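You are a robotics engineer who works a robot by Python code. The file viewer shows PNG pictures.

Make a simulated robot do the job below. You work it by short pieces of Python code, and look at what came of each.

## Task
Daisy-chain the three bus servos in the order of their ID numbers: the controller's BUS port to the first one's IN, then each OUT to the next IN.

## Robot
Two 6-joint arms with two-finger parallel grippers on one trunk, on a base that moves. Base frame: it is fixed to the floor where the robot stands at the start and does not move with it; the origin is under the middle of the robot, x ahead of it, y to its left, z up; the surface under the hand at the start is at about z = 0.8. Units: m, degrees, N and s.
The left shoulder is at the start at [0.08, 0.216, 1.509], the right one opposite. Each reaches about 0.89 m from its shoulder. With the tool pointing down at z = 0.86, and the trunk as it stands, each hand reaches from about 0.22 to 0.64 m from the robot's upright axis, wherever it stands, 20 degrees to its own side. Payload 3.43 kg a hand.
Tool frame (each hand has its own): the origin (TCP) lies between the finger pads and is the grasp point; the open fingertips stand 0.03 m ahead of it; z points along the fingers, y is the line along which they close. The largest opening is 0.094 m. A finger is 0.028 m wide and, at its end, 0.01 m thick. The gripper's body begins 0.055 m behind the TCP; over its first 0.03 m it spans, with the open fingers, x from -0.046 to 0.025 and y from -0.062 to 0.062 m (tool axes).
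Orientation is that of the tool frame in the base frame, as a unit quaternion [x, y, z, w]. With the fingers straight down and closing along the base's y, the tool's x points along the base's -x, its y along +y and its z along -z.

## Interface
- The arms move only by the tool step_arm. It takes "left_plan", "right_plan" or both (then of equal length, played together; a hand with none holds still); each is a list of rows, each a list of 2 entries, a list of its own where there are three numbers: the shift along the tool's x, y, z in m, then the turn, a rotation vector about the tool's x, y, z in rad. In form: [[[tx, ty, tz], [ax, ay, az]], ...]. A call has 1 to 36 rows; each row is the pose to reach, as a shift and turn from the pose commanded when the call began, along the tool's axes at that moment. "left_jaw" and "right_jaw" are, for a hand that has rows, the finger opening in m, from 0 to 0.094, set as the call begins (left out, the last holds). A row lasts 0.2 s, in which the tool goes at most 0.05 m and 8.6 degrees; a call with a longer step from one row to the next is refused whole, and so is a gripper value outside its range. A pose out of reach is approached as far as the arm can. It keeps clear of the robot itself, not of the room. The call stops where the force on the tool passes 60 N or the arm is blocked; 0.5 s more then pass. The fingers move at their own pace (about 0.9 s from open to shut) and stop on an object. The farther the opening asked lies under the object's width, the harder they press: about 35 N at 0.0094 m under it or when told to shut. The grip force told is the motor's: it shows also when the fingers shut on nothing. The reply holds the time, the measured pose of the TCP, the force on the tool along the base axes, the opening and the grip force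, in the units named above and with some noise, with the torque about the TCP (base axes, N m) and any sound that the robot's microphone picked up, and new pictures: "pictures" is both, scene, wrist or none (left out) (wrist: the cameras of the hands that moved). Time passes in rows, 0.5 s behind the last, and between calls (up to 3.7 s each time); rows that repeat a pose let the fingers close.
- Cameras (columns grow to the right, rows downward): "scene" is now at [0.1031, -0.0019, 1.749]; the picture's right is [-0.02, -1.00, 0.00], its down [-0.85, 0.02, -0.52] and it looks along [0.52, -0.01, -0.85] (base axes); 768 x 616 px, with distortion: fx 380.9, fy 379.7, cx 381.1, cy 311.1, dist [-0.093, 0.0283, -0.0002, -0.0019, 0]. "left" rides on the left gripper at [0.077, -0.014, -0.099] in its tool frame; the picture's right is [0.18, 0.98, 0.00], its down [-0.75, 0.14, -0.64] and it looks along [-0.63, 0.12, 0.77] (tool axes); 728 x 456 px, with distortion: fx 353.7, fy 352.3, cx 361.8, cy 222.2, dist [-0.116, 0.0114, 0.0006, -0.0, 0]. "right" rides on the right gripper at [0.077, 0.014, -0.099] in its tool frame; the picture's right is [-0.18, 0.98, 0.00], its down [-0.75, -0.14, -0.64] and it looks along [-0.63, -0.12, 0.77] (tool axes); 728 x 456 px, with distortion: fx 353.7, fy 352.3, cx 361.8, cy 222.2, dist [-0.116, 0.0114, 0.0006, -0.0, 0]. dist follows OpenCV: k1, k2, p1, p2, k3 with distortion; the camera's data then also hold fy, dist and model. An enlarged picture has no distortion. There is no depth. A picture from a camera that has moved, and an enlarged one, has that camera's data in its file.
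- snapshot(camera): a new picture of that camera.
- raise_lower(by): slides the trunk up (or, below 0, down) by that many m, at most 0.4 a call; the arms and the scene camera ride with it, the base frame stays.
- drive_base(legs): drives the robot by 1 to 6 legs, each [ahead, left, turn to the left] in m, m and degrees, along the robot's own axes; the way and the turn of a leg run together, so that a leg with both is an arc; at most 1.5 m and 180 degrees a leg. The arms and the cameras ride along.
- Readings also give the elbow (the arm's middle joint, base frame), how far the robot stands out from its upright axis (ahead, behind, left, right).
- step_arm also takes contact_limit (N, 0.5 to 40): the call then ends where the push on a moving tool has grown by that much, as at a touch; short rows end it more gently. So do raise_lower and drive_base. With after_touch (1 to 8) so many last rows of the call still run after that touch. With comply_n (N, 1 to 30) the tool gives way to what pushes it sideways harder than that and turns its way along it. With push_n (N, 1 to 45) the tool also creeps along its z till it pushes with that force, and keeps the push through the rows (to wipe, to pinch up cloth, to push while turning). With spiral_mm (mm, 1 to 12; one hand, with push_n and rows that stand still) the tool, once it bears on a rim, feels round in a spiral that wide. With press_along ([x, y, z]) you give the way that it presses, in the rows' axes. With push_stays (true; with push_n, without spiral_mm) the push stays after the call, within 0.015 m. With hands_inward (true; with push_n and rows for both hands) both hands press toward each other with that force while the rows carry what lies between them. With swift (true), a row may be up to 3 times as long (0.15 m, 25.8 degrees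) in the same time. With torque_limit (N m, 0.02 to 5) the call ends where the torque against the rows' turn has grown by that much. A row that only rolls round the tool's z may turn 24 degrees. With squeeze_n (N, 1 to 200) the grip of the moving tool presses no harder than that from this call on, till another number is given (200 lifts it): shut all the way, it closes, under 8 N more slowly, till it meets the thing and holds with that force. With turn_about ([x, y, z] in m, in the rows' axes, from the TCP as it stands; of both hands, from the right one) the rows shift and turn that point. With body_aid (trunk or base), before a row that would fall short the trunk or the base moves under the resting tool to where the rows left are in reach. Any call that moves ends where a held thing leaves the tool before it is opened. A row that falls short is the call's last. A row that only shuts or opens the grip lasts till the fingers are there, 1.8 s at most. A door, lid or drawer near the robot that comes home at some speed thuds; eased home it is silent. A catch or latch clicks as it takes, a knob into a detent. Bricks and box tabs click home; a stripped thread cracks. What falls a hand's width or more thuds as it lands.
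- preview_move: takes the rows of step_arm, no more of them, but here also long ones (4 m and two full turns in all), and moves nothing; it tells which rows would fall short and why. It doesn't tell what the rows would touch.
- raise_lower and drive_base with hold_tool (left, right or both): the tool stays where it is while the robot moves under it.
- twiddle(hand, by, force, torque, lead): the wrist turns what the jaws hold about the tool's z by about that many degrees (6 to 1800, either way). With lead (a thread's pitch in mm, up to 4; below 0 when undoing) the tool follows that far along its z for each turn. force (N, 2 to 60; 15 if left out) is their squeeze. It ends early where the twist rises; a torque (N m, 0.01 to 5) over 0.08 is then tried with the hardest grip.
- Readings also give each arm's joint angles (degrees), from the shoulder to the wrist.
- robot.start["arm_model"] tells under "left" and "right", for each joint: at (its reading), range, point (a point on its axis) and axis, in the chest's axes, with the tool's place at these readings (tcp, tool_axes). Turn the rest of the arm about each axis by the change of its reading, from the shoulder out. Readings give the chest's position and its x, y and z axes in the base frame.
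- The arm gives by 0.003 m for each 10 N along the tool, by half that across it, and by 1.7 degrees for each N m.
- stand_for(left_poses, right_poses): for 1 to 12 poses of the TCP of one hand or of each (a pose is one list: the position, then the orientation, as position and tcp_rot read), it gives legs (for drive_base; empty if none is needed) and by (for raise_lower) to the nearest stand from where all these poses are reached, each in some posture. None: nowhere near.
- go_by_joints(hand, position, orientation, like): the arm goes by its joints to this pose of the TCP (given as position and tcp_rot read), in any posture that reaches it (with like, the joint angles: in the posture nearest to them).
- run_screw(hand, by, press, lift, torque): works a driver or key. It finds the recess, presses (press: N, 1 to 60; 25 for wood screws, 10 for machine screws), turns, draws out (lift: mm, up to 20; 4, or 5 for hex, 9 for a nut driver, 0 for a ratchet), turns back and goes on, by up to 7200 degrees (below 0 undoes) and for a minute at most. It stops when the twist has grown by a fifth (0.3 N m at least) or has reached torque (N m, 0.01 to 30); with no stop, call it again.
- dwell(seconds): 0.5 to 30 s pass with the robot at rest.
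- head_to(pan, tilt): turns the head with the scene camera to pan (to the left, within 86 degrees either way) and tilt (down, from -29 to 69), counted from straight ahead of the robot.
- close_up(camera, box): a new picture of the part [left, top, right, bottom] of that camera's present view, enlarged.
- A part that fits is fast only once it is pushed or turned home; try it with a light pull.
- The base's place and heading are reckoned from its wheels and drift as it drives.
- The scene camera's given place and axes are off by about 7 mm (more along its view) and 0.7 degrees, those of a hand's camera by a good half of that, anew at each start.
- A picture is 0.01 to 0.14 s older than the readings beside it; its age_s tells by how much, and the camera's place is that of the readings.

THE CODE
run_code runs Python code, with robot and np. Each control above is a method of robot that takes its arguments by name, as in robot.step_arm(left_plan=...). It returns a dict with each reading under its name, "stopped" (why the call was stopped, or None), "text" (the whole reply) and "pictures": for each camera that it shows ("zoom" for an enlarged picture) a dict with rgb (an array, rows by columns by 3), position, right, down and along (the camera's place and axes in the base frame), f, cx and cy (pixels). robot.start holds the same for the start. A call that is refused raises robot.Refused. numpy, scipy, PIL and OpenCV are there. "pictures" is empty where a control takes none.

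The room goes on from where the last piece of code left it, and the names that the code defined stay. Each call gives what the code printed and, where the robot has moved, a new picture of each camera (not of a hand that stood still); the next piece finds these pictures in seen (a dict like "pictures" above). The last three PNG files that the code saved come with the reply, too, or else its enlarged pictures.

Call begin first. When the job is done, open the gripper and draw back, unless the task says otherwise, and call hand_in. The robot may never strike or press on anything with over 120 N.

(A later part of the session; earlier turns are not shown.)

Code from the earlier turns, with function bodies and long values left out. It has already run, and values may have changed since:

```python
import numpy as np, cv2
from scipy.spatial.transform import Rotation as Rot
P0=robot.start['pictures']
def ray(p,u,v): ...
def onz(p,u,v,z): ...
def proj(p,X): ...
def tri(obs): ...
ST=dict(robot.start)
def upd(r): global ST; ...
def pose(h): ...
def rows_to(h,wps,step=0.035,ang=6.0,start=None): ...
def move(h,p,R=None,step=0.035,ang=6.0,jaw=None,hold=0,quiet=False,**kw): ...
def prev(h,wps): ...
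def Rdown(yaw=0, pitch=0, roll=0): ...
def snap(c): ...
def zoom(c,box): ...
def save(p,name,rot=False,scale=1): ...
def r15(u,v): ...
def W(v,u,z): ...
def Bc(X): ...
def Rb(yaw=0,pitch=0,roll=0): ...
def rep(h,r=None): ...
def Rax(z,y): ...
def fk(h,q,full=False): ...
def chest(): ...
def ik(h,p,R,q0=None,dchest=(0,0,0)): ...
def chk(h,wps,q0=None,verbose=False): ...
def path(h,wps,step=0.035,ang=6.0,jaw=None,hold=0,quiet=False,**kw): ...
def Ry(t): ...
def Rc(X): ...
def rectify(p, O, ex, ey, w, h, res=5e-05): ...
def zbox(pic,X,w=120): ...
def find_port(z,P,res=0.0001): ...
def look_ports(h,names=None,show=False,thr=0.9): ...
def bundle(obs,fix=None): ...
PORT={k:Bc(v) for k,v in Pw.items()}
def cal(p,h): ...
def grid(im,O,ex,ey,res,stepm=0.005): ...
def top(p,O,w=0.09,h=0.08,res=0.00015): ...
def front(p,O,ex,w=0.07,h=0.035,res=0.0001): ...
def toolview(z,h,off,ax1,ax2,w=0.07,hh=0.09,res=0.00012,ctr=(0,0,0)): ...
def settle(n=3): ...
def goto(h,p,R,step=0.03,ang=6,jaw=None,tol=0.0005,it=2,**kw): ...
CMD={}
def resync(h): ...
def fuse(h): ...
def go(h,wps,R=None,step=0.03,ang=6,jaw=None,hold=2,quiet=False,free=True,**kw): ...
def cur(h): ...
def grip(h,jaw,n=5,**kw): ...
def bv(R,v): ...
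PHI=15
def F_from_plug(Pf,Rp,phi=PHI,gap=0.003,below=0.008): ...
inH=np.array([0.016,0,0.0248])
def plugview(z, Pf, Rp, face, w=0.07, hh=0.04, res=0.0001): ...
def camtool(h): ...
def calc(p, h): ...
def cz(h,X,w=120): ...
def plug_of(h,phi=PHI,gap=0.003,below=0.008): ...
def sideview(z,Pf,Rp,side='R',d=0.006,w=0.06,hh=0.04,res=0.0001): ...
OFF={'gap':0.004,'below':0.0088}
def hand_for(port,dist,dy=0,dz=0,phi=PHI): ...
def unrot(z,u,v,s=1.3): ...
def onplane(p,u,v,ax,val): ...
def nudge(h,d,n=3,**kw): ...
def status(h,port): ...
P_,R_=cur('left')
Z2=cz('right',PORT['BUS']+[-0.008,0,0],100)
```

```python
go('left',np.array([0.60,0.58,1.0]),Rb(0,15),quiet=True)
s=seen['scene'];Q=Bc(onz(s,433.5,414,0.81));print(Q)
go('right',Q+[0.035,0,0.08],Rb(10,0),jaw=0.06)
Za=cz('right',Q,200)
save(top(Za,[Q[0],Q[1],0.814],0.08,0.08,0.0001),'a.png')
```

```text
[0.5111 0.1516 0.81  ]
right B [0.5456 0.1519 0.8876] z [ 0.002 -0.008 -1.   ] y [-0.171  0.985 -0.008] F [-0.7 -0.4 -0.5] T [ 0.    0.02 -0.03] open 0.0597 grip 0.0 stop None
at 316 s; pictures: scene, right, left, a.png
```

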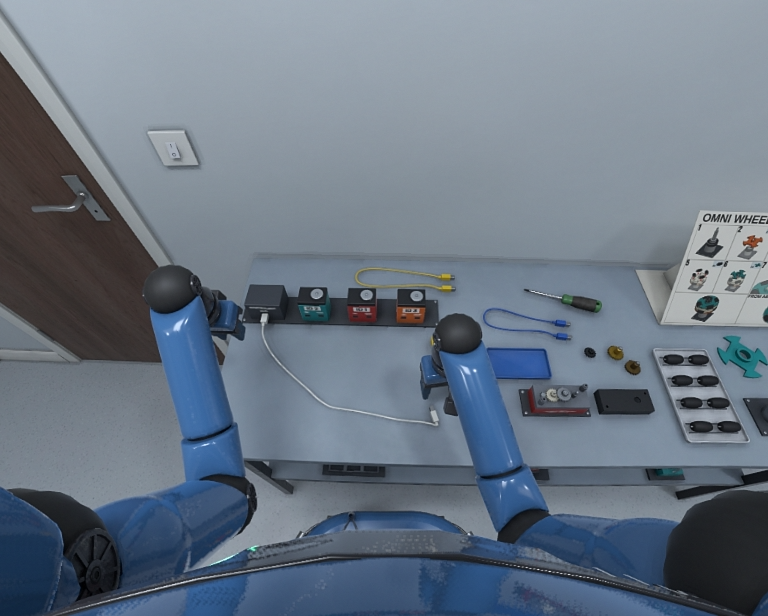

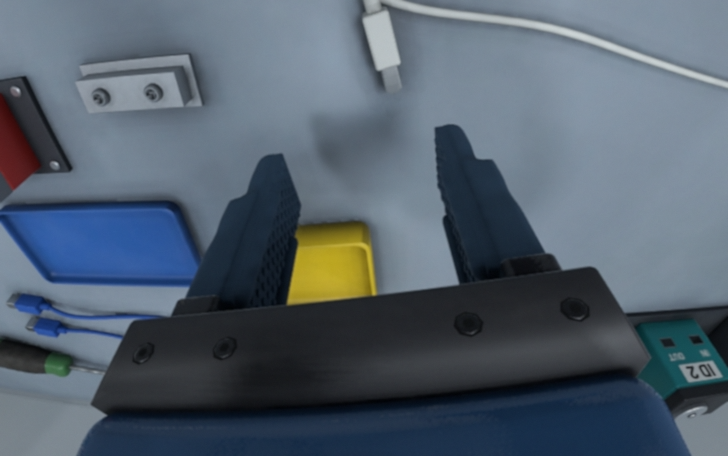

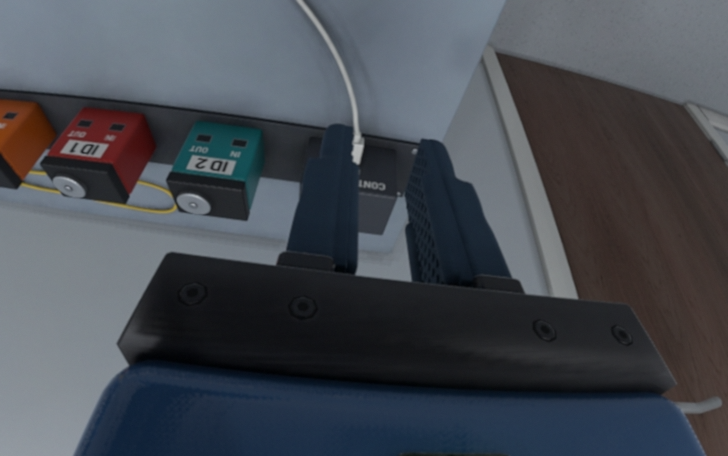

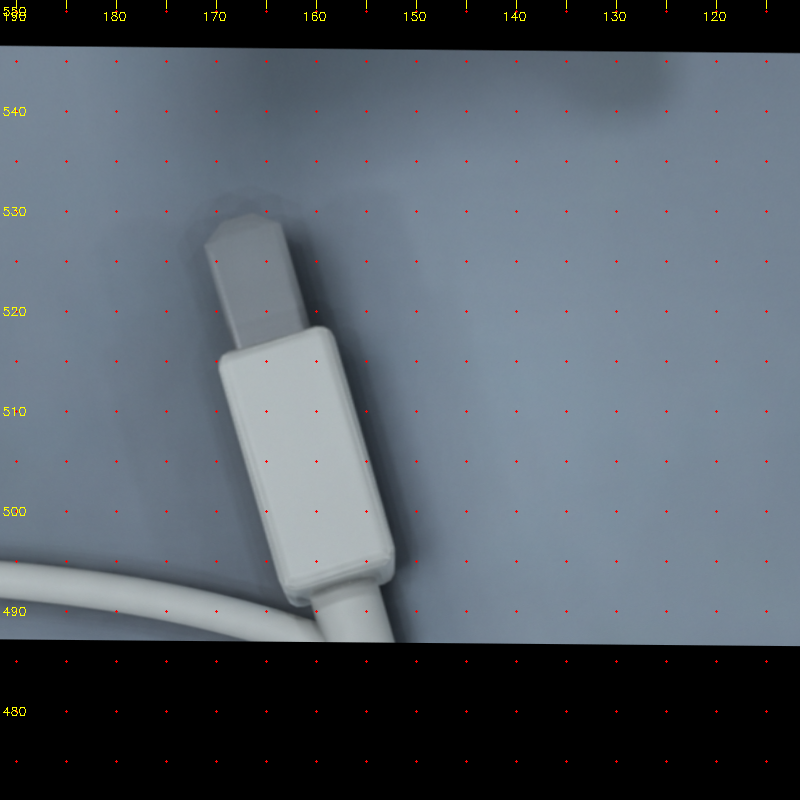

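```python
def pick_tip(xy,yaw,h='right',jaw=0.028,flip=False):
    d=np.array([np.cos(np.radians(yaw)),np.sin(np.radians(yaw)),0])
    T=np.array([xy[0],xy[1],0.8315])+0.016*d;R=Rb(yaw+(180 if flip else 0),0)
    go(h,T+[0,0,0.03],R,jaw=jaw,quiet=True)
    go(h,T+[0,0,0.02],R,quiet=True)
    r=go(h,T,R,step=0.004,contact_limit=4)
    if r['stopped']: return False
    grip(h,0.012,3);grip(h,0.0,4)
    go(h,T+[0,0,0.03],R,step=0.01)
    return True
def present(Pf,roll=45,via=None):
    RH=Rb(0,0,roll);Rp=Rb(0,0,roll-90)
    go('right',(via or [])+[(Pf-bv(RH,inH),RH)],step=0.025)
    PF,RF=F_from_plug(Pf,Rp)
    go('left',[(PF-bv(RF,[0,0,0.09]),RF),(PF-bv(RF,[0,0,0.04]),RF)],jaw=0.04)
    Z1=cz('left',Pf+[-0.01,0,0],190);Z2=cz('right',Pf+[-0.01,0,0],190)
    save(np.vstack([plugview(Z1,Pf,Rp,'top'),plugview(Z2,Pf,Rp,'R')]),'a.png',scale=1.2)
    return RH,Rp
if pick_tip((0.5173,0.1642),15.8):
    Pf=np.array([0.63,0.35,0.92])
    RH,Rp=present(Pf,via=[(np.array([0.58,0.24,0.92]),Rb(5,0,10))])
```

```text
right B [0.5333 0.1692 0.83  ] z [ 0.004 -0.001 -1.   ] y [-0.275  0.962 -0.002] F [ 1.1 -0.4 -0.6] T [ 0.01  0.01 -0.02] open 0.0276 grip 0.1 stop None
right B [0.5342 0.1695 0.8316] z [ 0.004 -0.001 -1.   ] y [-0.275  0.962 -0.002] F [ 0.3 -0.1 -0.4] T [ 0.   -0.01  0.  ] open 0.0117 grip 0.0 stop None
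right B [0.5344 0.1696 0.8313] z [ 0.003 -0.001 -1.   ] y [-0.275  0.962 -0.002] F [-0.7  0.1 -0.6] T [ 0.04  0.01 -0.02] open 0.0065 grip 34.8 stop None
right B [0.5325 0.1687 0.8617] z [ 0.003 -0.001 -1.   ] y [-0.275  0.962 -0.002] F [ 0.2 -0.   0.3] T [-0.   -0.02  0.05] open 0.0065 grip 34.9 stop None
right B [0.6461 0.3316 0.9365] z [ 0.001  0.711 -0.703] y [0.004 0.703 0.711] F [-0.2 -0.1  0.2] T [-0.02 -0.02  0.03] open 0.0065 grip 34.9 stop None
left B [0.596  0.3899 0.9607] z [ 0.26  -0.679 -0.686] y [-0.004  0.71  -0.704] F [-0.5  0.1  0.3] T [-0.02 -0.02  0.03] open 0.0399 grip 0.1 stop None
at 329 s; pictures: scene, right, left, a.png
```

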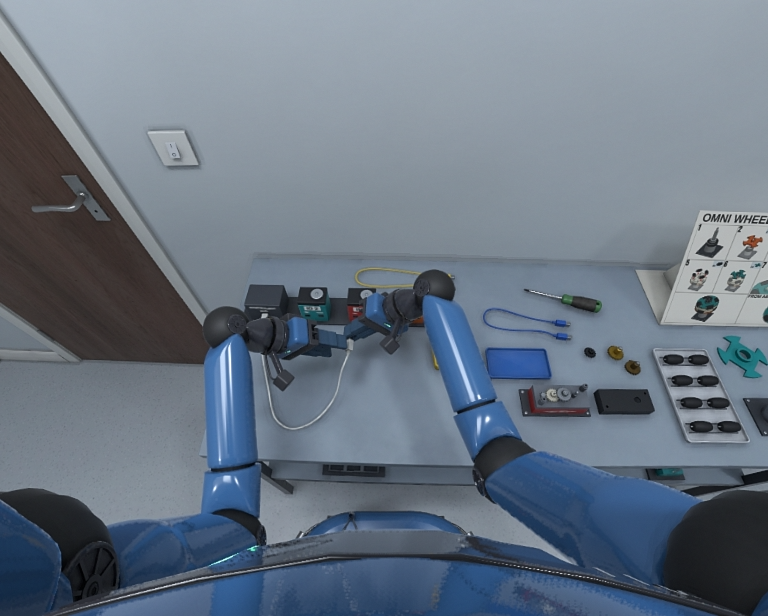

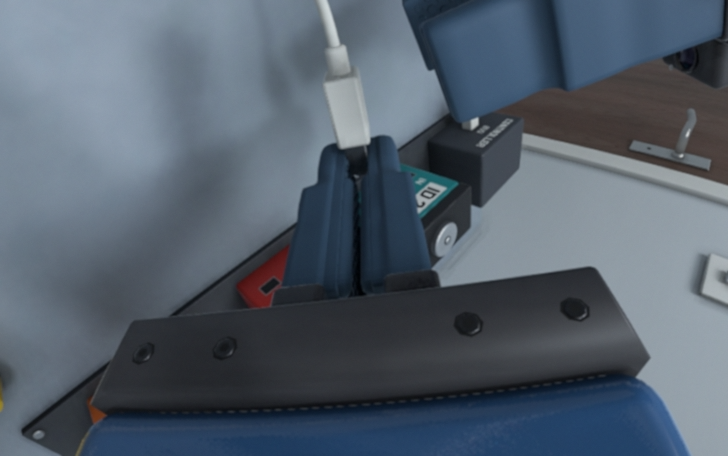

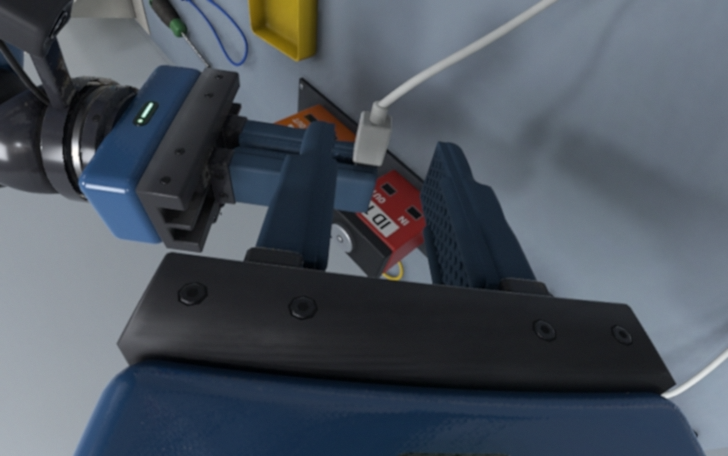

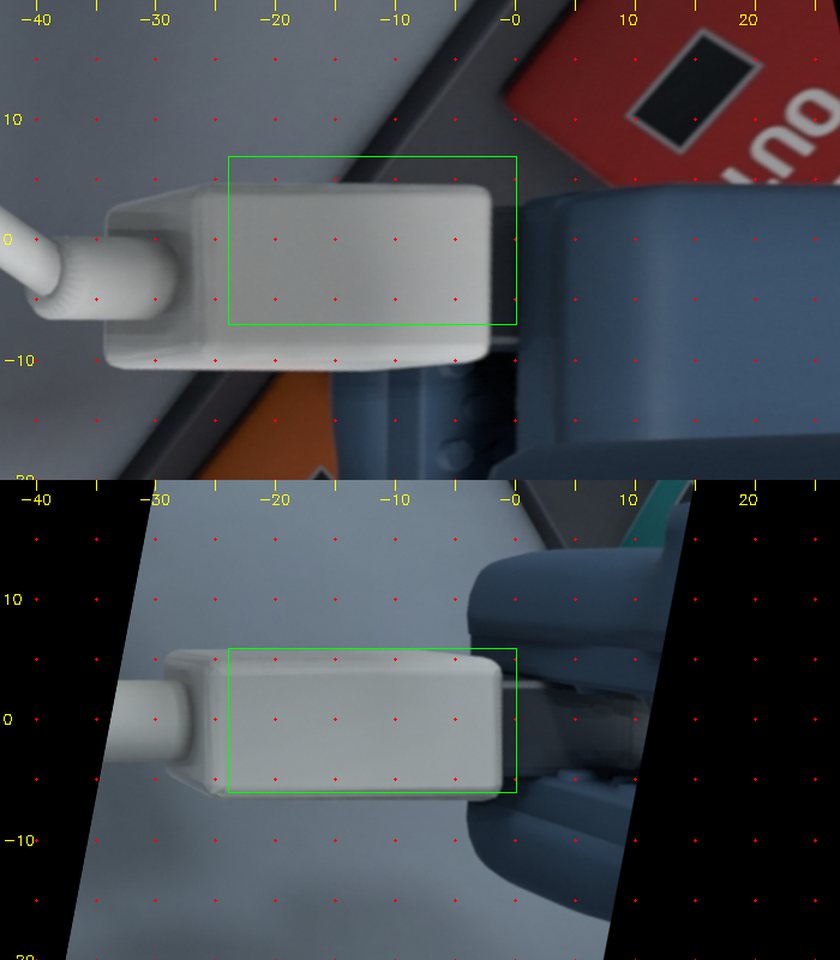

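```python
def take(Pf,Rp,RH,df=0,dl=0,du=0):
    Pc=Pf+bv(Rp,[-df,dl,-du]);PF,RF=F_from_plug(Pc,Rp)
    r=go('left',PF,RF,step=0.005,contact_limit=4)
    if r['stopped']:return False
    grip('left',0.019,3);grip('left',0.0,5);rep('right')
    if not 0.0125<ST['left_opening']<0.0155: print('odd opening');return False
    grip('right',0.03,4)
    pH,_=cur('right');go('right',pH-bv(RH,[0,0,0.06])+[0.005,0,0],RH,quiet=True)
    return True
def sidecheck(P_):
    go('left',P_,Rb(0,PHI,0),quiet=True)
    Pf,Rp=plug_of('left')
    Rv=Rb(85,50);Pv=Pf+np.array([-0.015,-0.085,0.045])
    go('right',[(Pv+[0.01,-0.065,0.02],Rb(40,30,20)),(Pv,Rv)],jaw=0.094,quiet=True)
    Z2=cz('right',Pf,120);save(sideview(Z2,Pf,Rp),'a.png',scale=1.5)
if take(Pf,Rp,RH,-0.0018,-0.0022,-0.0005): sidecheck(np.array([0.63,0.37,0.92]))
```

```text
left B [0.6046 0.3584 0.9337] z [ 0.261 -0.679 -0.686] y [-0.002  0.711 -0.704] F [ 0.1 -0.4 -0.4] T [-0.03  0.03  0.01] open 0.0399 grip 0.1 stop None
left B [0.6043 0.3586 0.9332] z [ 0.26  -0.685 -0.681] y [-0.005  0.704 -0.71 ] F [0.3 0.1 0. ] T [ 0.02 -0.02  0.01] open 0.0188 grip 0.1 stop None
left B [0.6045 0.3599 0.9326] z [ 0.26  -0.685 -0.681] y [-0.005  0.704 -0.71 ] F [-1.1  1.7 -0.1] T [0.03 0.05 0.07] open 0.0139 grip 35.7 stop None
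right B [0.6462 0.3312 0.937 ] z [-0.001  0.709 -0.705] y [0.004 0.705 0.709] F [ 0.4 -2.   1.3] T [0.01 0.03 0.05] open 0.0065 grip 35.1 stop None
right B [0.6464 0.3312 0.9367] z [-0.001  0.709 -0.705] y [0.004 0.705 0.709] F [ 0.1 -0.1  0.1] T [-0.   -0.02  0.05] open 0.0299 grip 0.1 stop None
at 342 s; pictures: scene, right, left, a.png
```

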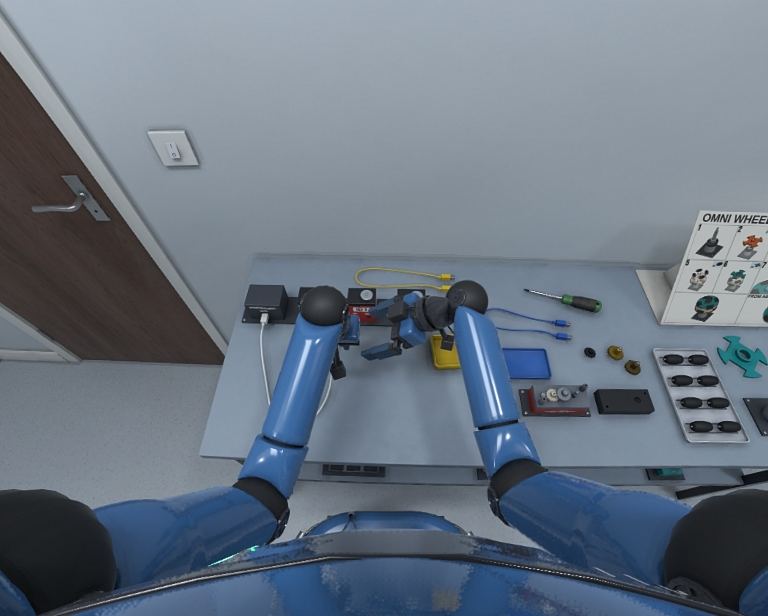

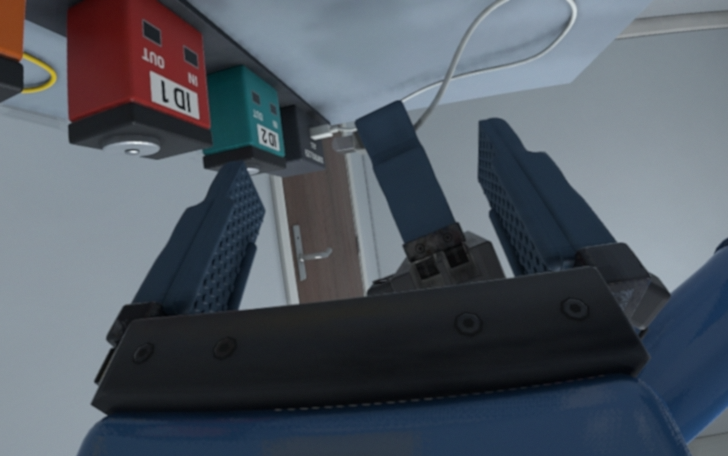

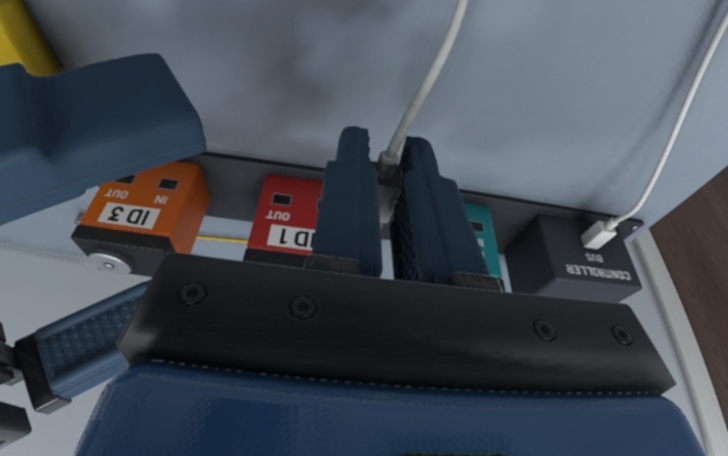

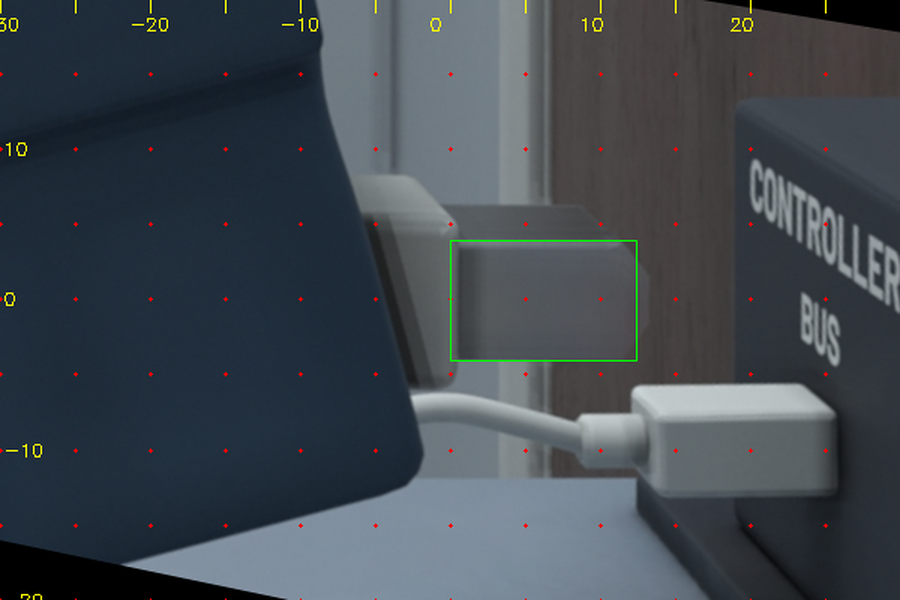

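```python
for h in('left','right'):print(h,(Bc(pose(h)[0])-cur(h)[0])*1000)
USED={'BUS'}
def localize(h,apply=True):
    pic=calc(P0[h],h);A=np.eye(3)*(0.0003/0.002)**2;b=np.zeros(3);n=0;txt=''
    for k in PORT:
        if k in USED: continue
        bx=zbox(pic,W(*PORT[k]))
        if bx is None or np.linalg.norm(W(*PORT[k])-pic['position'])>0.3 or proj(pic,W(*PORT[k]))[0][1]>275: continue
        z=calc(zoom(h,bx),h);Q,mx,s,im=find_port(z,PORT[k]);txt+=f' {k}:{mx:.2f}{((Q-PORT[k])*1000).round(1)}'
        if mx<0.9:continue
        d=Q-Bc(z['position']);d/=np.linalg.norm(d);M=np.eye(3)-np.outer(d,d)
        A+=M;b+=M@(PORT[k]-Q);n+=1
    e=np.linalg.solve(A,b);print(h,txt,'-> true minus cmd',(e*1000).round(2),n)
    if apply and n>=2: CMD[h][0]=CMD[h][0]+W(*e);CMD[h][2]=0.2
    return e
OFF={'gap':0.0033,'below':0.0101}
def approach(port):
    Rv=Rb(70,35);Pv=np.array([0.685,PORT[port][1]-0.125,0.90])
    go('right',Pv+[-0.02,-0.02,0.03],Rv,quiet=True)
    P_,R_=hand_for(port,0.013+0.007)
    go('left',[(P_+[-0.03,0,0.04],R_),(P_+[-0.01,0,0],R_),(P_,R_)],step=0.02)
    go('right',Pv,Rv)
    localize('left');localize('right')
    go('left',P_,R_,free=False)
    return look(port)
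def look(port):
    Z2=cz('right',PORT[port]+[-0.008,0,0],120)
    Q,mx,s,_=find_port(Z2,PORT[port]);print('port seen at',((Q-PORT[port])*1000).round(1),mx)
    save(Z2,'z2.png',rot=True,scale=1.3)
    save(sideview(Z2,PORT[port]+[-0.0125,0,0],Rb(0,0,0),w=0.05,hh=0.03),'a.png',scale=1.8)
    return Z2
Z2=approach('1IN')
```

```text
left [-0.2505 -0.7987 -1.4186]
right [ 0.1658  0.2405 -0.0387]
left B [0.7045 0.3501 0.8464] z [ 0.256 -0.002 -0.967] y [-0.001  1.    -0.003] F [ 0.9 -0.  -0.5] T [-0.01  0.01 -0.02] open 0.0139 grip 35.0 stop None
right B [0.6831 0.2248 0.9023] z [ 0.196  0.541 -0.818] y [-0.941  0.34  -0.   ] F [ 0.3 -0.8  0.7] T [-0.04 -0.    0.04] open 0.094 grip 0.1 stop None
left  2IN:0.98[ 0.  -1.2  2. ] 2OUT:0.97[ 0.  -0.9  2. ] 1IN:0.43[  0.  -10.4   1.4] 1OUT:0.95[ 0.  -0.   1.6] 3IN:0.95[0.  0.3 1.1] 3OUT:0.95[0.  0.3 0.9] -> true minus cmd [-0.82  0.13 -0.98] 5
right  1IN:0.98[ 0.  -1.5 -0.1] 1OUT:0.99[ 0.  -0.7  0.1] 3IN:0.99[ 0.  -0.   0.2] 3OUT:0.96[0.  0.  0.3] -> true minus cmd [-1.13 -0.92  0.89] 4
left B [0.7037 0.3497 0.8465] z [ 0.258 -0.    -0.966] y [0. 1. 0.] F [-1.  -1.   0.1] T [ 0.03  0.   -0.01] open 0.0139 grip 35.3 stop None
port seen at [ 0.   0.1 -0.2] 0.9764090776443481
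at 347 s; pictures: scene, right, left, z2.png, a.png
```

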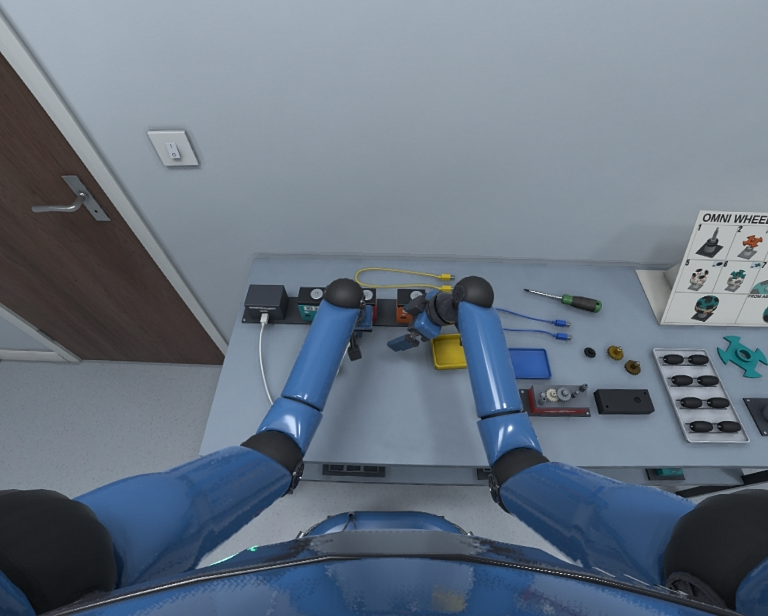

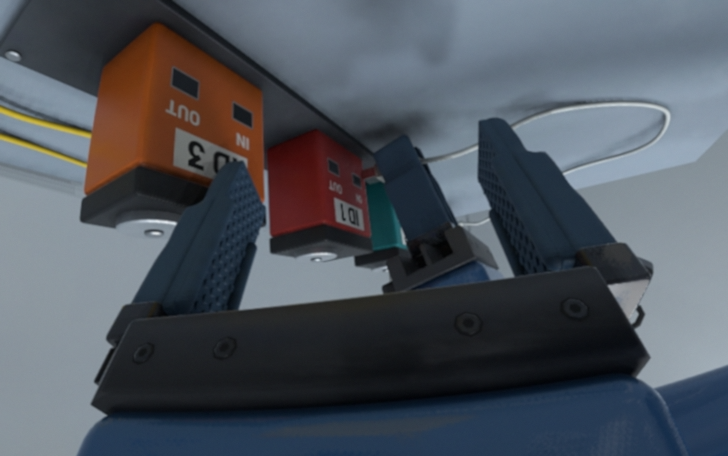

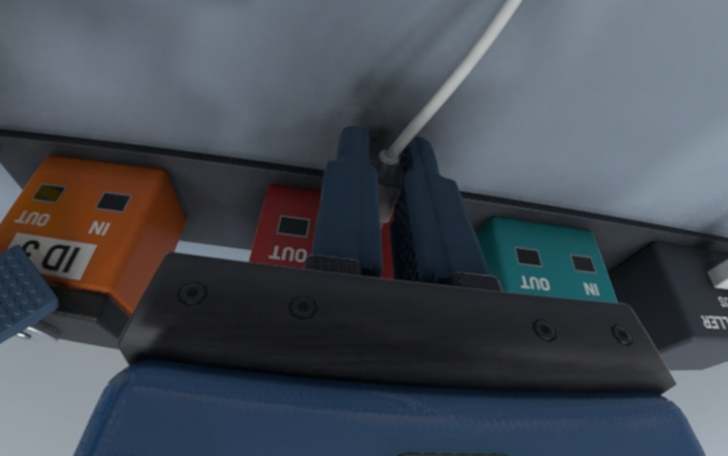

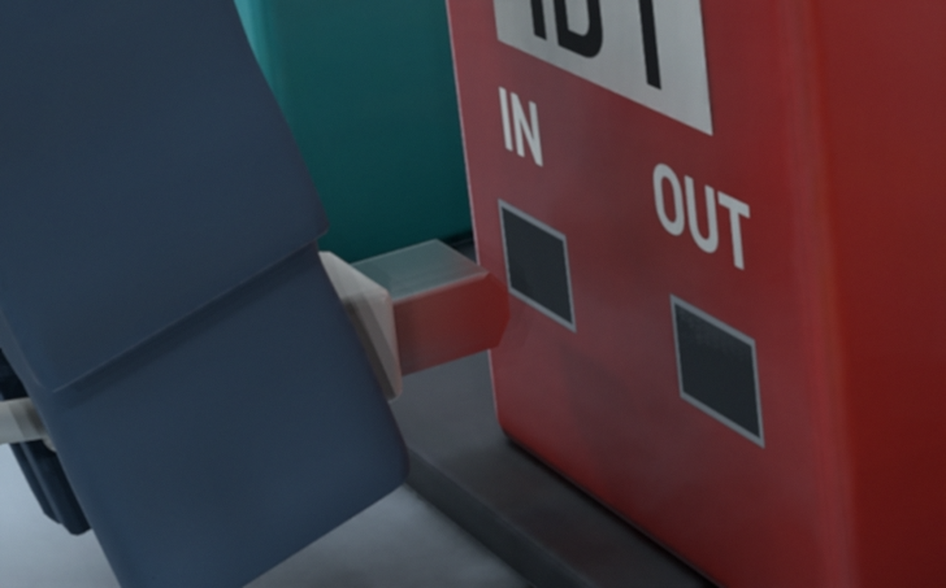

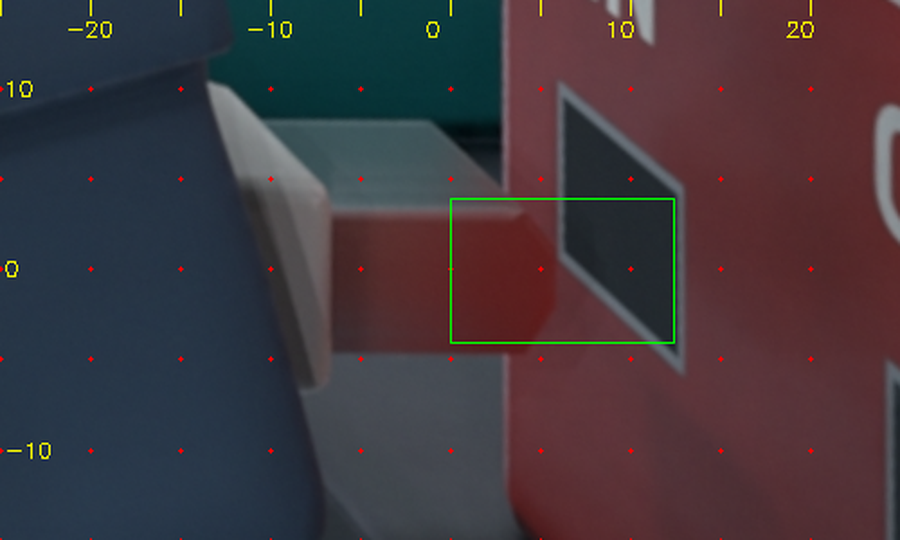

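```python
def status(h,port):
    pm,Rm=pose(h);Rp=Rm*Rot.from_euler('y',PHI,degrees=True)
    m=Bc(pm)+bv(Rm,[-0.014,0,0.03])-bv(Rp,[OFF['gap'],0,OFF['below']])-PORT[port]
    snd=[l for l in ST['text'].split('\n') if 'heard' in l];F=Bc(ST[h+'_ft_force'])
    print('cmd',((plug_of(h,**OFF)[0]-PORT[port])*1000).round(1),'meas',(m*1000).round(1),'F',F.round(1),'T',Bc(ST[h+'_ft_torque']).round(2),snd)
    return m,F,snd
def insert(port,dy=0,dz=0):
    P_,R_=hand_for(port,0.0145,dy,dz);go('left',P_,R_,step=0.002,free=False,quiet=True)
    snapped=False
    for i in range(22):
        nudge('left',[0.0015,0,0]);m,F,snd=status('left',port)
        snapped|=any('snap' in s for s in snd)
        if F[0]<-8 and m[0]<-0.009: print('rim');return False
        if F[0]<(-16 if snapped else -22):break
    print('snapped',snapped);return snapped
def pulltest(port):
    for d in [-0.006]+[-0.001]*8:
        nudge('left',[d,0,0]);m,F,snd=status('left',port)
        if F[0]>1.8 or m[0]<-0.002:break
    for i in range(8):
        nudge('left',[0.002,0,0]);m,F,snd=status('left',port)
        if F[0]<-8:break
    nudge('left',[-0.003,0,0]);status('left',port)
def release(port):
    grip('left',0.022,4)
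    P_,R_=cur('left')
    go('left',[(P_+[-0.004,0,0.03],R_),(P_+[-0.03,0,0.09],R_)],step=0.012)
    Z2=cz('right',PORT[port]+[-0.008,0,0],140);save(Z2,'z2.png',rot=True,scale=1.3)
ok=insert('1IN',0,0.0006)
if ok: pulltest('1IN');release('1IN')
else: look('1IN')
```

```text
cmd [-13.    0.    0.6] meas [-10.7   1.3   1.3] F [-0.9  0.2 -0.8] T [-0.01 -0.   -0.02] []
cmd [-11.5   0.    0.6] meas [-11.3   0.7   1.3] F [-0.7  0.5 -0.1] T [0.01 0.07 0.  ] []
cmd [-10.    0.    0.6] meas [-10.1  -0.4   0.5] F [-1.8  0.3  0.5] T [0.04 0.1  0.04] []
cmd [-8.5  0.   0.6] meas [-9.  -0.4  0.5] F [-3.3  2.   0.3] T [0.04 0.04 0.1 ] []
cmd [-7.   0.   0.6] meas [-8.5 -0.4  0.4] F [-4.3  1.8  0.2] T [0.04 0.11 0.08] []
cmd [-5.5  0.   0.6] meas [-6.6 -0.6  0.2] F [-3.3  1.7  0.2] T [0.07 0.02 0.09] []
cmd [-4.   0.   0.6] meas [-5.5  0.7  0.2] F [-4.6 -0.  -0.3] T [0.02 0.1  0.02] []
cmd [-2.5  0.   0.6] meas [-5.   0.6  0.3] F [-6.9  1.2  0.3] T [0.04 0.11 0.02] []
cmd [-1.   0.   0.6] meas [-3.1  0.3  0.5] F [-9.1  2.6  0. ] T [0.04 0.14 0.07] []
cmd [0.5 0.  0.6] meas [-3.8 -0.2  1.1] F [-11.1   0.8   0.3] T [-0.03  0.12  0.04] []
cmd [2.  0.  0.6] meas [-1.  -0.7  1.5] F [-7.  -0.5  0.4] T [-0.01  0.11  0.  ] ['heard: snap']
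cmd [3.5 0.  0.6] meas [-0.4  0.4  1.5] F [-8.1 -0.4 -0.2] T [-0.01  0.09  0.01] []
cmd [5.  0.  0.6] meas [-0.   0.3  1.4] F [-8.8  0.7  1. ] T [0.05 0.1  0.04] []
cmd [6.5 0.  0.6] meas [0.  0.3 1.5] F [-11.5   2.    1.9] T [0.02 0.12 0.03] []
cmd [8.  0.  0.6] meas [0.  0.3 1.5] F [-15.7   2.1   2.8] T [0.03 0.12 0.07] []
cmd [9.5 0.  0.6] meas [0.2 0.4 1.4] F [-20.5   1.9   3.2] T [0.02 0.16 0.01] []
snapped True
cmd [3.5 0.  0.6] meas [0.3 0.3 1.4] F [-7.4  1.8  0.6] T [0.   0.08 0.06] []
cmd [2.5 0.  0.6] meas [0.2 0.3 1.3] F [-4.9  2.3  0.1] T [0.02 0.08 0.05] []
cmd [1.5 0.  0.6] meas [0.2 0.3 1.3] F [-2.9  1.   0.1] T [-0.01  0.02  0.05] []
cmd [0.5 0.  0.6] meas [0.2 0.4 1.3] F [1.4 0.6 1. ] T [ 0.02 -0.05  0.01] []
cmd [-0.5  0.   0.6] meas [-0.6  0.1  1.6] F [4.4 2.4 1.1] T [ 0.05 -0.05  0.06] []
cmd [1.5 0.  0.6] meas [-0.5  0.2  1.7] F [-1.1  0.5  0.5] T [0.03 0.03 0.04] []
cmd [3.5 0.  0.6] meas [-0.5  0.1  1.7] F [-4.7  2.5  0.4] T [0.03 0.1  0.07] []
cmd [5.5 0.  0.6] meas [-0.6  0.2  1.6] F [-9.8  1.6  2.1] T [0.01 0.04 0.05] []
cmd [2.5 0.  0.6] meas [-0.5  0.1  1.7] F [-6.8  2.6  0.6] T [0.05 0.06 0.07] []
left B [0.7227 0.3503 0.8488] z [ 0.253  0.002 -0.967] y [-0.004  1.     0.001] F [1.5 0.1 0.9] T [ 0.04  0.04 -0.01] open 0.0218 grip 0.0 stop None
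left B [0.6941 0.3498 0.937 ] z [ 0.253  0.002 -0.967] y [-0.004  1.     0.001] F [0.3 0.  0.2] T [ 0.02 -0.02  0.01] open 0.0218 grip 0.1 stop None
at 377 s; pictures: scene, left, z2.png
```

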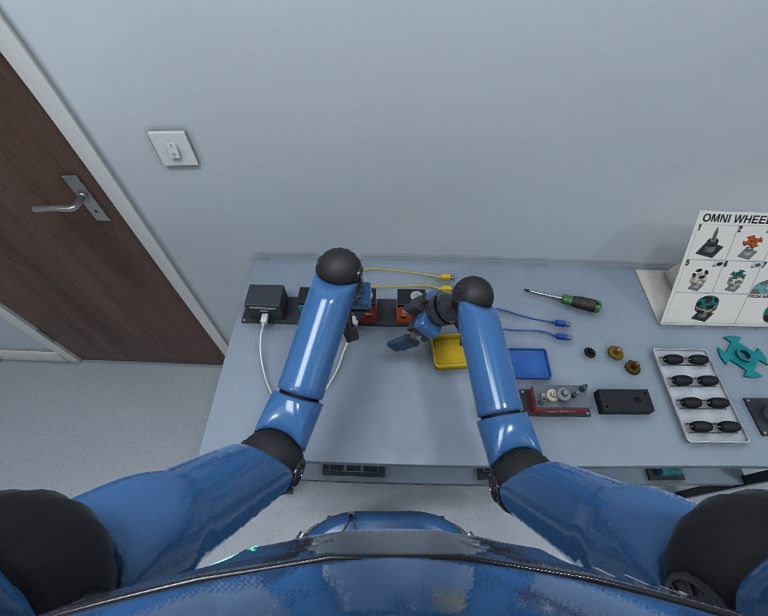

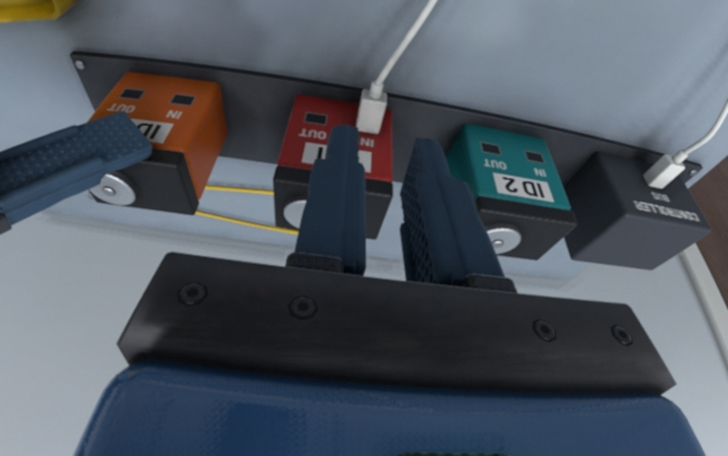

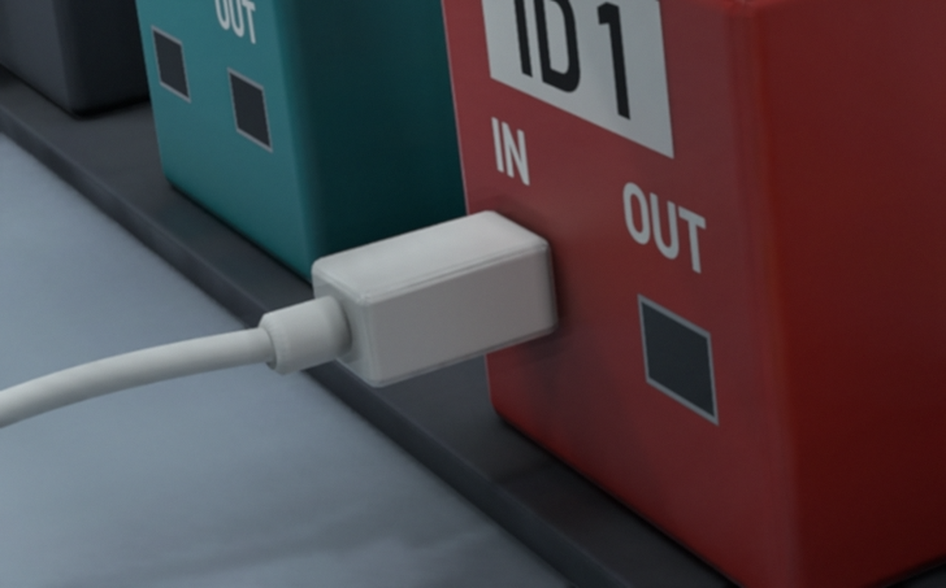

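```python
USED.add('1IN')
go('left',np.array([0.58,0.58,1.02]),Rb(0,15),quiet=True)
print(ik('right',W(0.72,-0.21,0.8315),Rb(-90,0)))
go('right',[(np.array([0.66,0.15,0.98]),Rb(30,20)),(np.array([0.70,-0.15,0.96]),Rb(-60,5)),(np.array([0.72,-0.215,0.885]),Rb(-90,0))],jaw=0.028)
Q=np.array([0.735,-0.185,0.81]);Za=cz('right',Q,260)
save(top(Za,[Q[0],Q[1],0.814],0.09,0.08,0.0001),'a.png')
```

```text
!! off track left [ 0.0139 -0.0291 -0.0112] 0.6755664911120424
t: 379.0
left_position: [0.7437, 0.3212, 1.0088]
left_tcp_rot: [0.167, 0.977, -0.026, 0.133]
left_ft_force: [0.2, 0.3, 0.4]
left_ft_torque: [-0.02, 0.03, 0.04]
left_opening: 0.0218
left_gripper_force:
(array([ 28.,  40.,   0.,  39.,  -0., -79.,  64.]), 0.0)
right B [ 0.7221 -0.2137  0.883 ] z [-0.001 -0.002 -1.   ] y [ 1.    -0.001 -0.001] F [-0.3 -0.   0.1] T [0.04 0.03 0.03] open 0.0275 grip 0.0 stop None
at 386 s; pictures: scene, right, left, a.png
```

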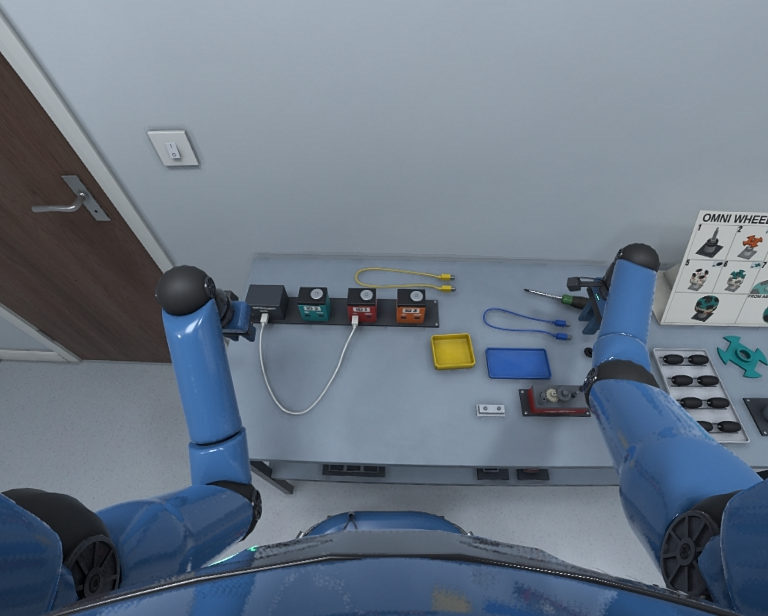

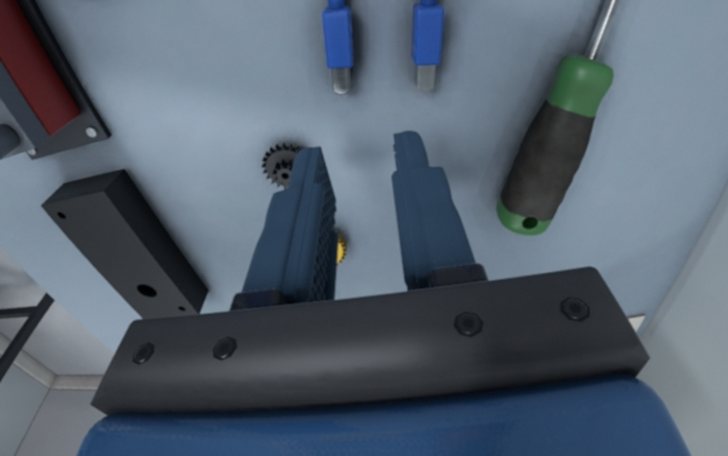

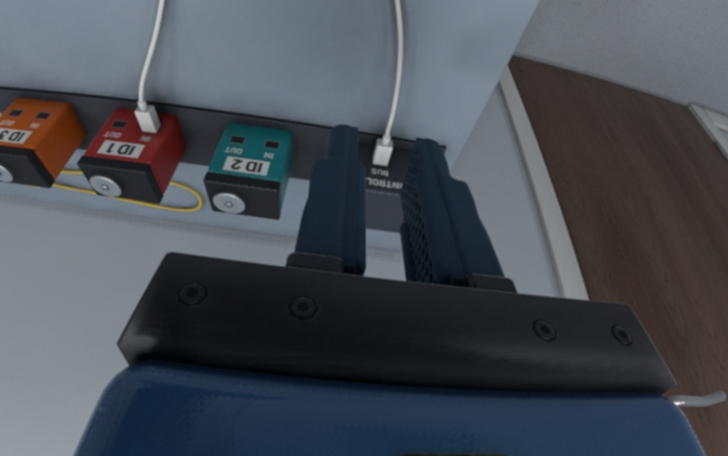

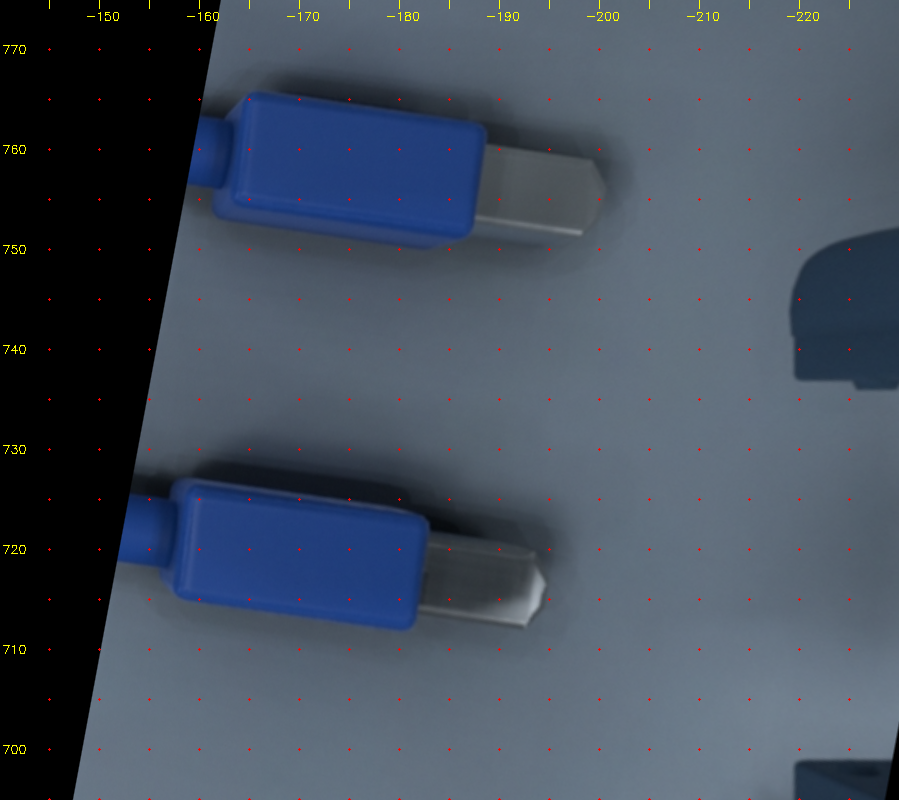

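```python
upd(robot.dwell(seconds=0.5));rep('left');resync('left')
def chkb(h,wps,**k): chk(h,[(W(*p),R) for p,R in wps],**k)
ok=pick_tip((0.7175,-0.1823),-97.7,jaw=0.026)
LIFT=[(np.array([0.72,-0.17,1.0]),Rb(-70,10)),(np.array([0.74,-0.15,1.15]),Rb(-25,40)),(np.array([0.76,-0.15,1.30]),Rb(0,60)),(np.array([0.76,-0.15,1.40]),Rb(0,70))]
chkb('right',LIFT+[(np.array([0.60,0.18,1.40]),Rb(15,70))])
prev('right',[(W(*p),R) for p,R in LIFT+[(np.array([0.60,0.18,1.40]),Rb(15,70))]])
```

```text
left B [0.594  0.5507 1.0089] z [ 0.268 -0.004 -0.963] y [-0.001  1.    -0.004] F [-0.2 -0.4  1.1] T [-0.01  0.03  0.01] open 0.0218 grip 0.1 stop None
right B [ 0.715  -0.1985  0.8329] z [ 0.004 -0.001 -1.   ] y [ 0.991 -0.134  0.004] F [ 0.6 -1.7 -0.8] T [-0.01 -0.03 -0.03] open 0.0256 grip 0.0 stop None
right B [ 0.7151 -0.1985  0.8331] z [ 0.004 -0.001 -1.   ] y [ 0.991 -0.134  0.004] F [-0.2 -0.2 -1.1] T [ 0.01 -0.02  0.03] open 0.0116 grip 0.0 stop None
right B [ 0.7144 -0.1967  0.8327] z [ 0.004 -0.001 -1.   ] y [ 0.991 -0.134  0.004] F [-0.4  0.1 -0.6] T [ 0.01 -0.02 -0.01] open 0.0067 grip 34.8 stop None
right B [ 0.7159 -0.1985  0.862 ] z [ 0.004 -0.001 -1.   ] y [ 0.991 -0.134  0.004] F [ 0.  -0.1  0.7] T [ 0.   -0.03  0.  ] open 0.0067 grip 34.9 stop None
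worst 0.203 at 34 of 35 end [ -25.   42.    0.  147.  -16. -115.   -4.]
right hand would fall short: row 11, 12 (row 11: joint 5 at its end (1 is at the shoulder); short by 0.09 m and 4.0 degrees; no clear posture reaches the last pose from here; it does with the base -0.1 m ahead and 0.0 to the left; it does with the tool turned by [-10.0, 1.0, -28.0] degrees about the base axes; with body_aid the robot looks for a place from which the rows are in reach)
at 393 s; pictures: scene, right
```

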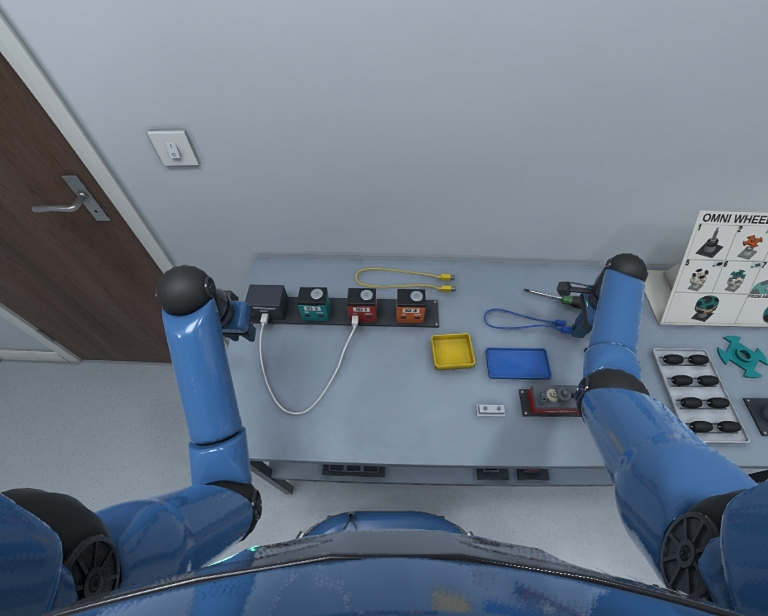

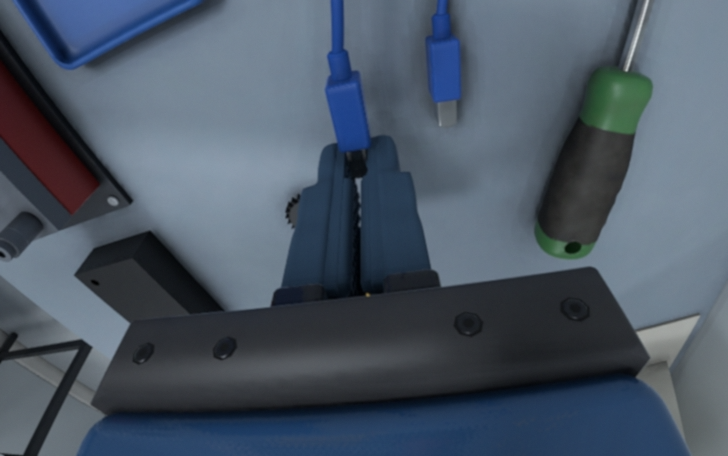

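```python
LIFT=[(np.array([0.72,-0.17,1.0]),Rb(-70,10)),(np.array([0.75,-0.155,1.15]),Rb(-25,40)),(np.array([0.775,-0.155,1.25]),Rb(0,60))]
chkb('right',LIFT+[(np.array([0.775,-0.155,1.28]),Rb(0,65)),(np.array([0.63,0.22,1.28]),Rb(20,70))])
go('right',LIFT,step=0.02)
save(zoom('scene',[440,250,680,440]),'z1.png')
go('right',np.array([0.775,-0.155,1.28]),Rb(0,65),step=0.006)
r=upd(robot.raise_lower(by=0.11));print(r['stopped'],ST['chest position'])
upd(robot.dwell(seconds=3));resync('left');resync('right');rep('right')
save(zoom('scene',[440,200,680,440]),'z2.png')
```

```text
worst 0.011 at 30 of 32 end [-23.  19.   0. 147.  -5. -96.   1.]
right B [ 0.7766 -0.1558  1.2511] z [ 0.866 -0.001 -0.5  ] y [0.004 1.    0.004] F [ 1.   0.1 -0.4] T [-0.03  0.01 -0.02] open 0.0067 grip 35.1 stop None
right B [ 0.7745 -0.1551  1.28  ] z [ 0.906  0.003 -0.424] y [-0.005  1.    -0.003] F [ 0.2 -0.2  0.3] T [ 0.02 -0.   -0.01] open 0.0067 grip 35.0 stop None
None [0.2021, 0.1996, 1.4915]
right B [ 0.7749 -0.1555  1.3898] z [ 0.906  0.003 -0.424] y [-0.005  1.    -0.003] F [ 0.7 -0.7  0.1] T [ 0.01 -0.02 -0.03] open 0.0067 grip 34.8 stop None
at 405 s; pictures: scene, right, left, z1.png, z2.png
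```

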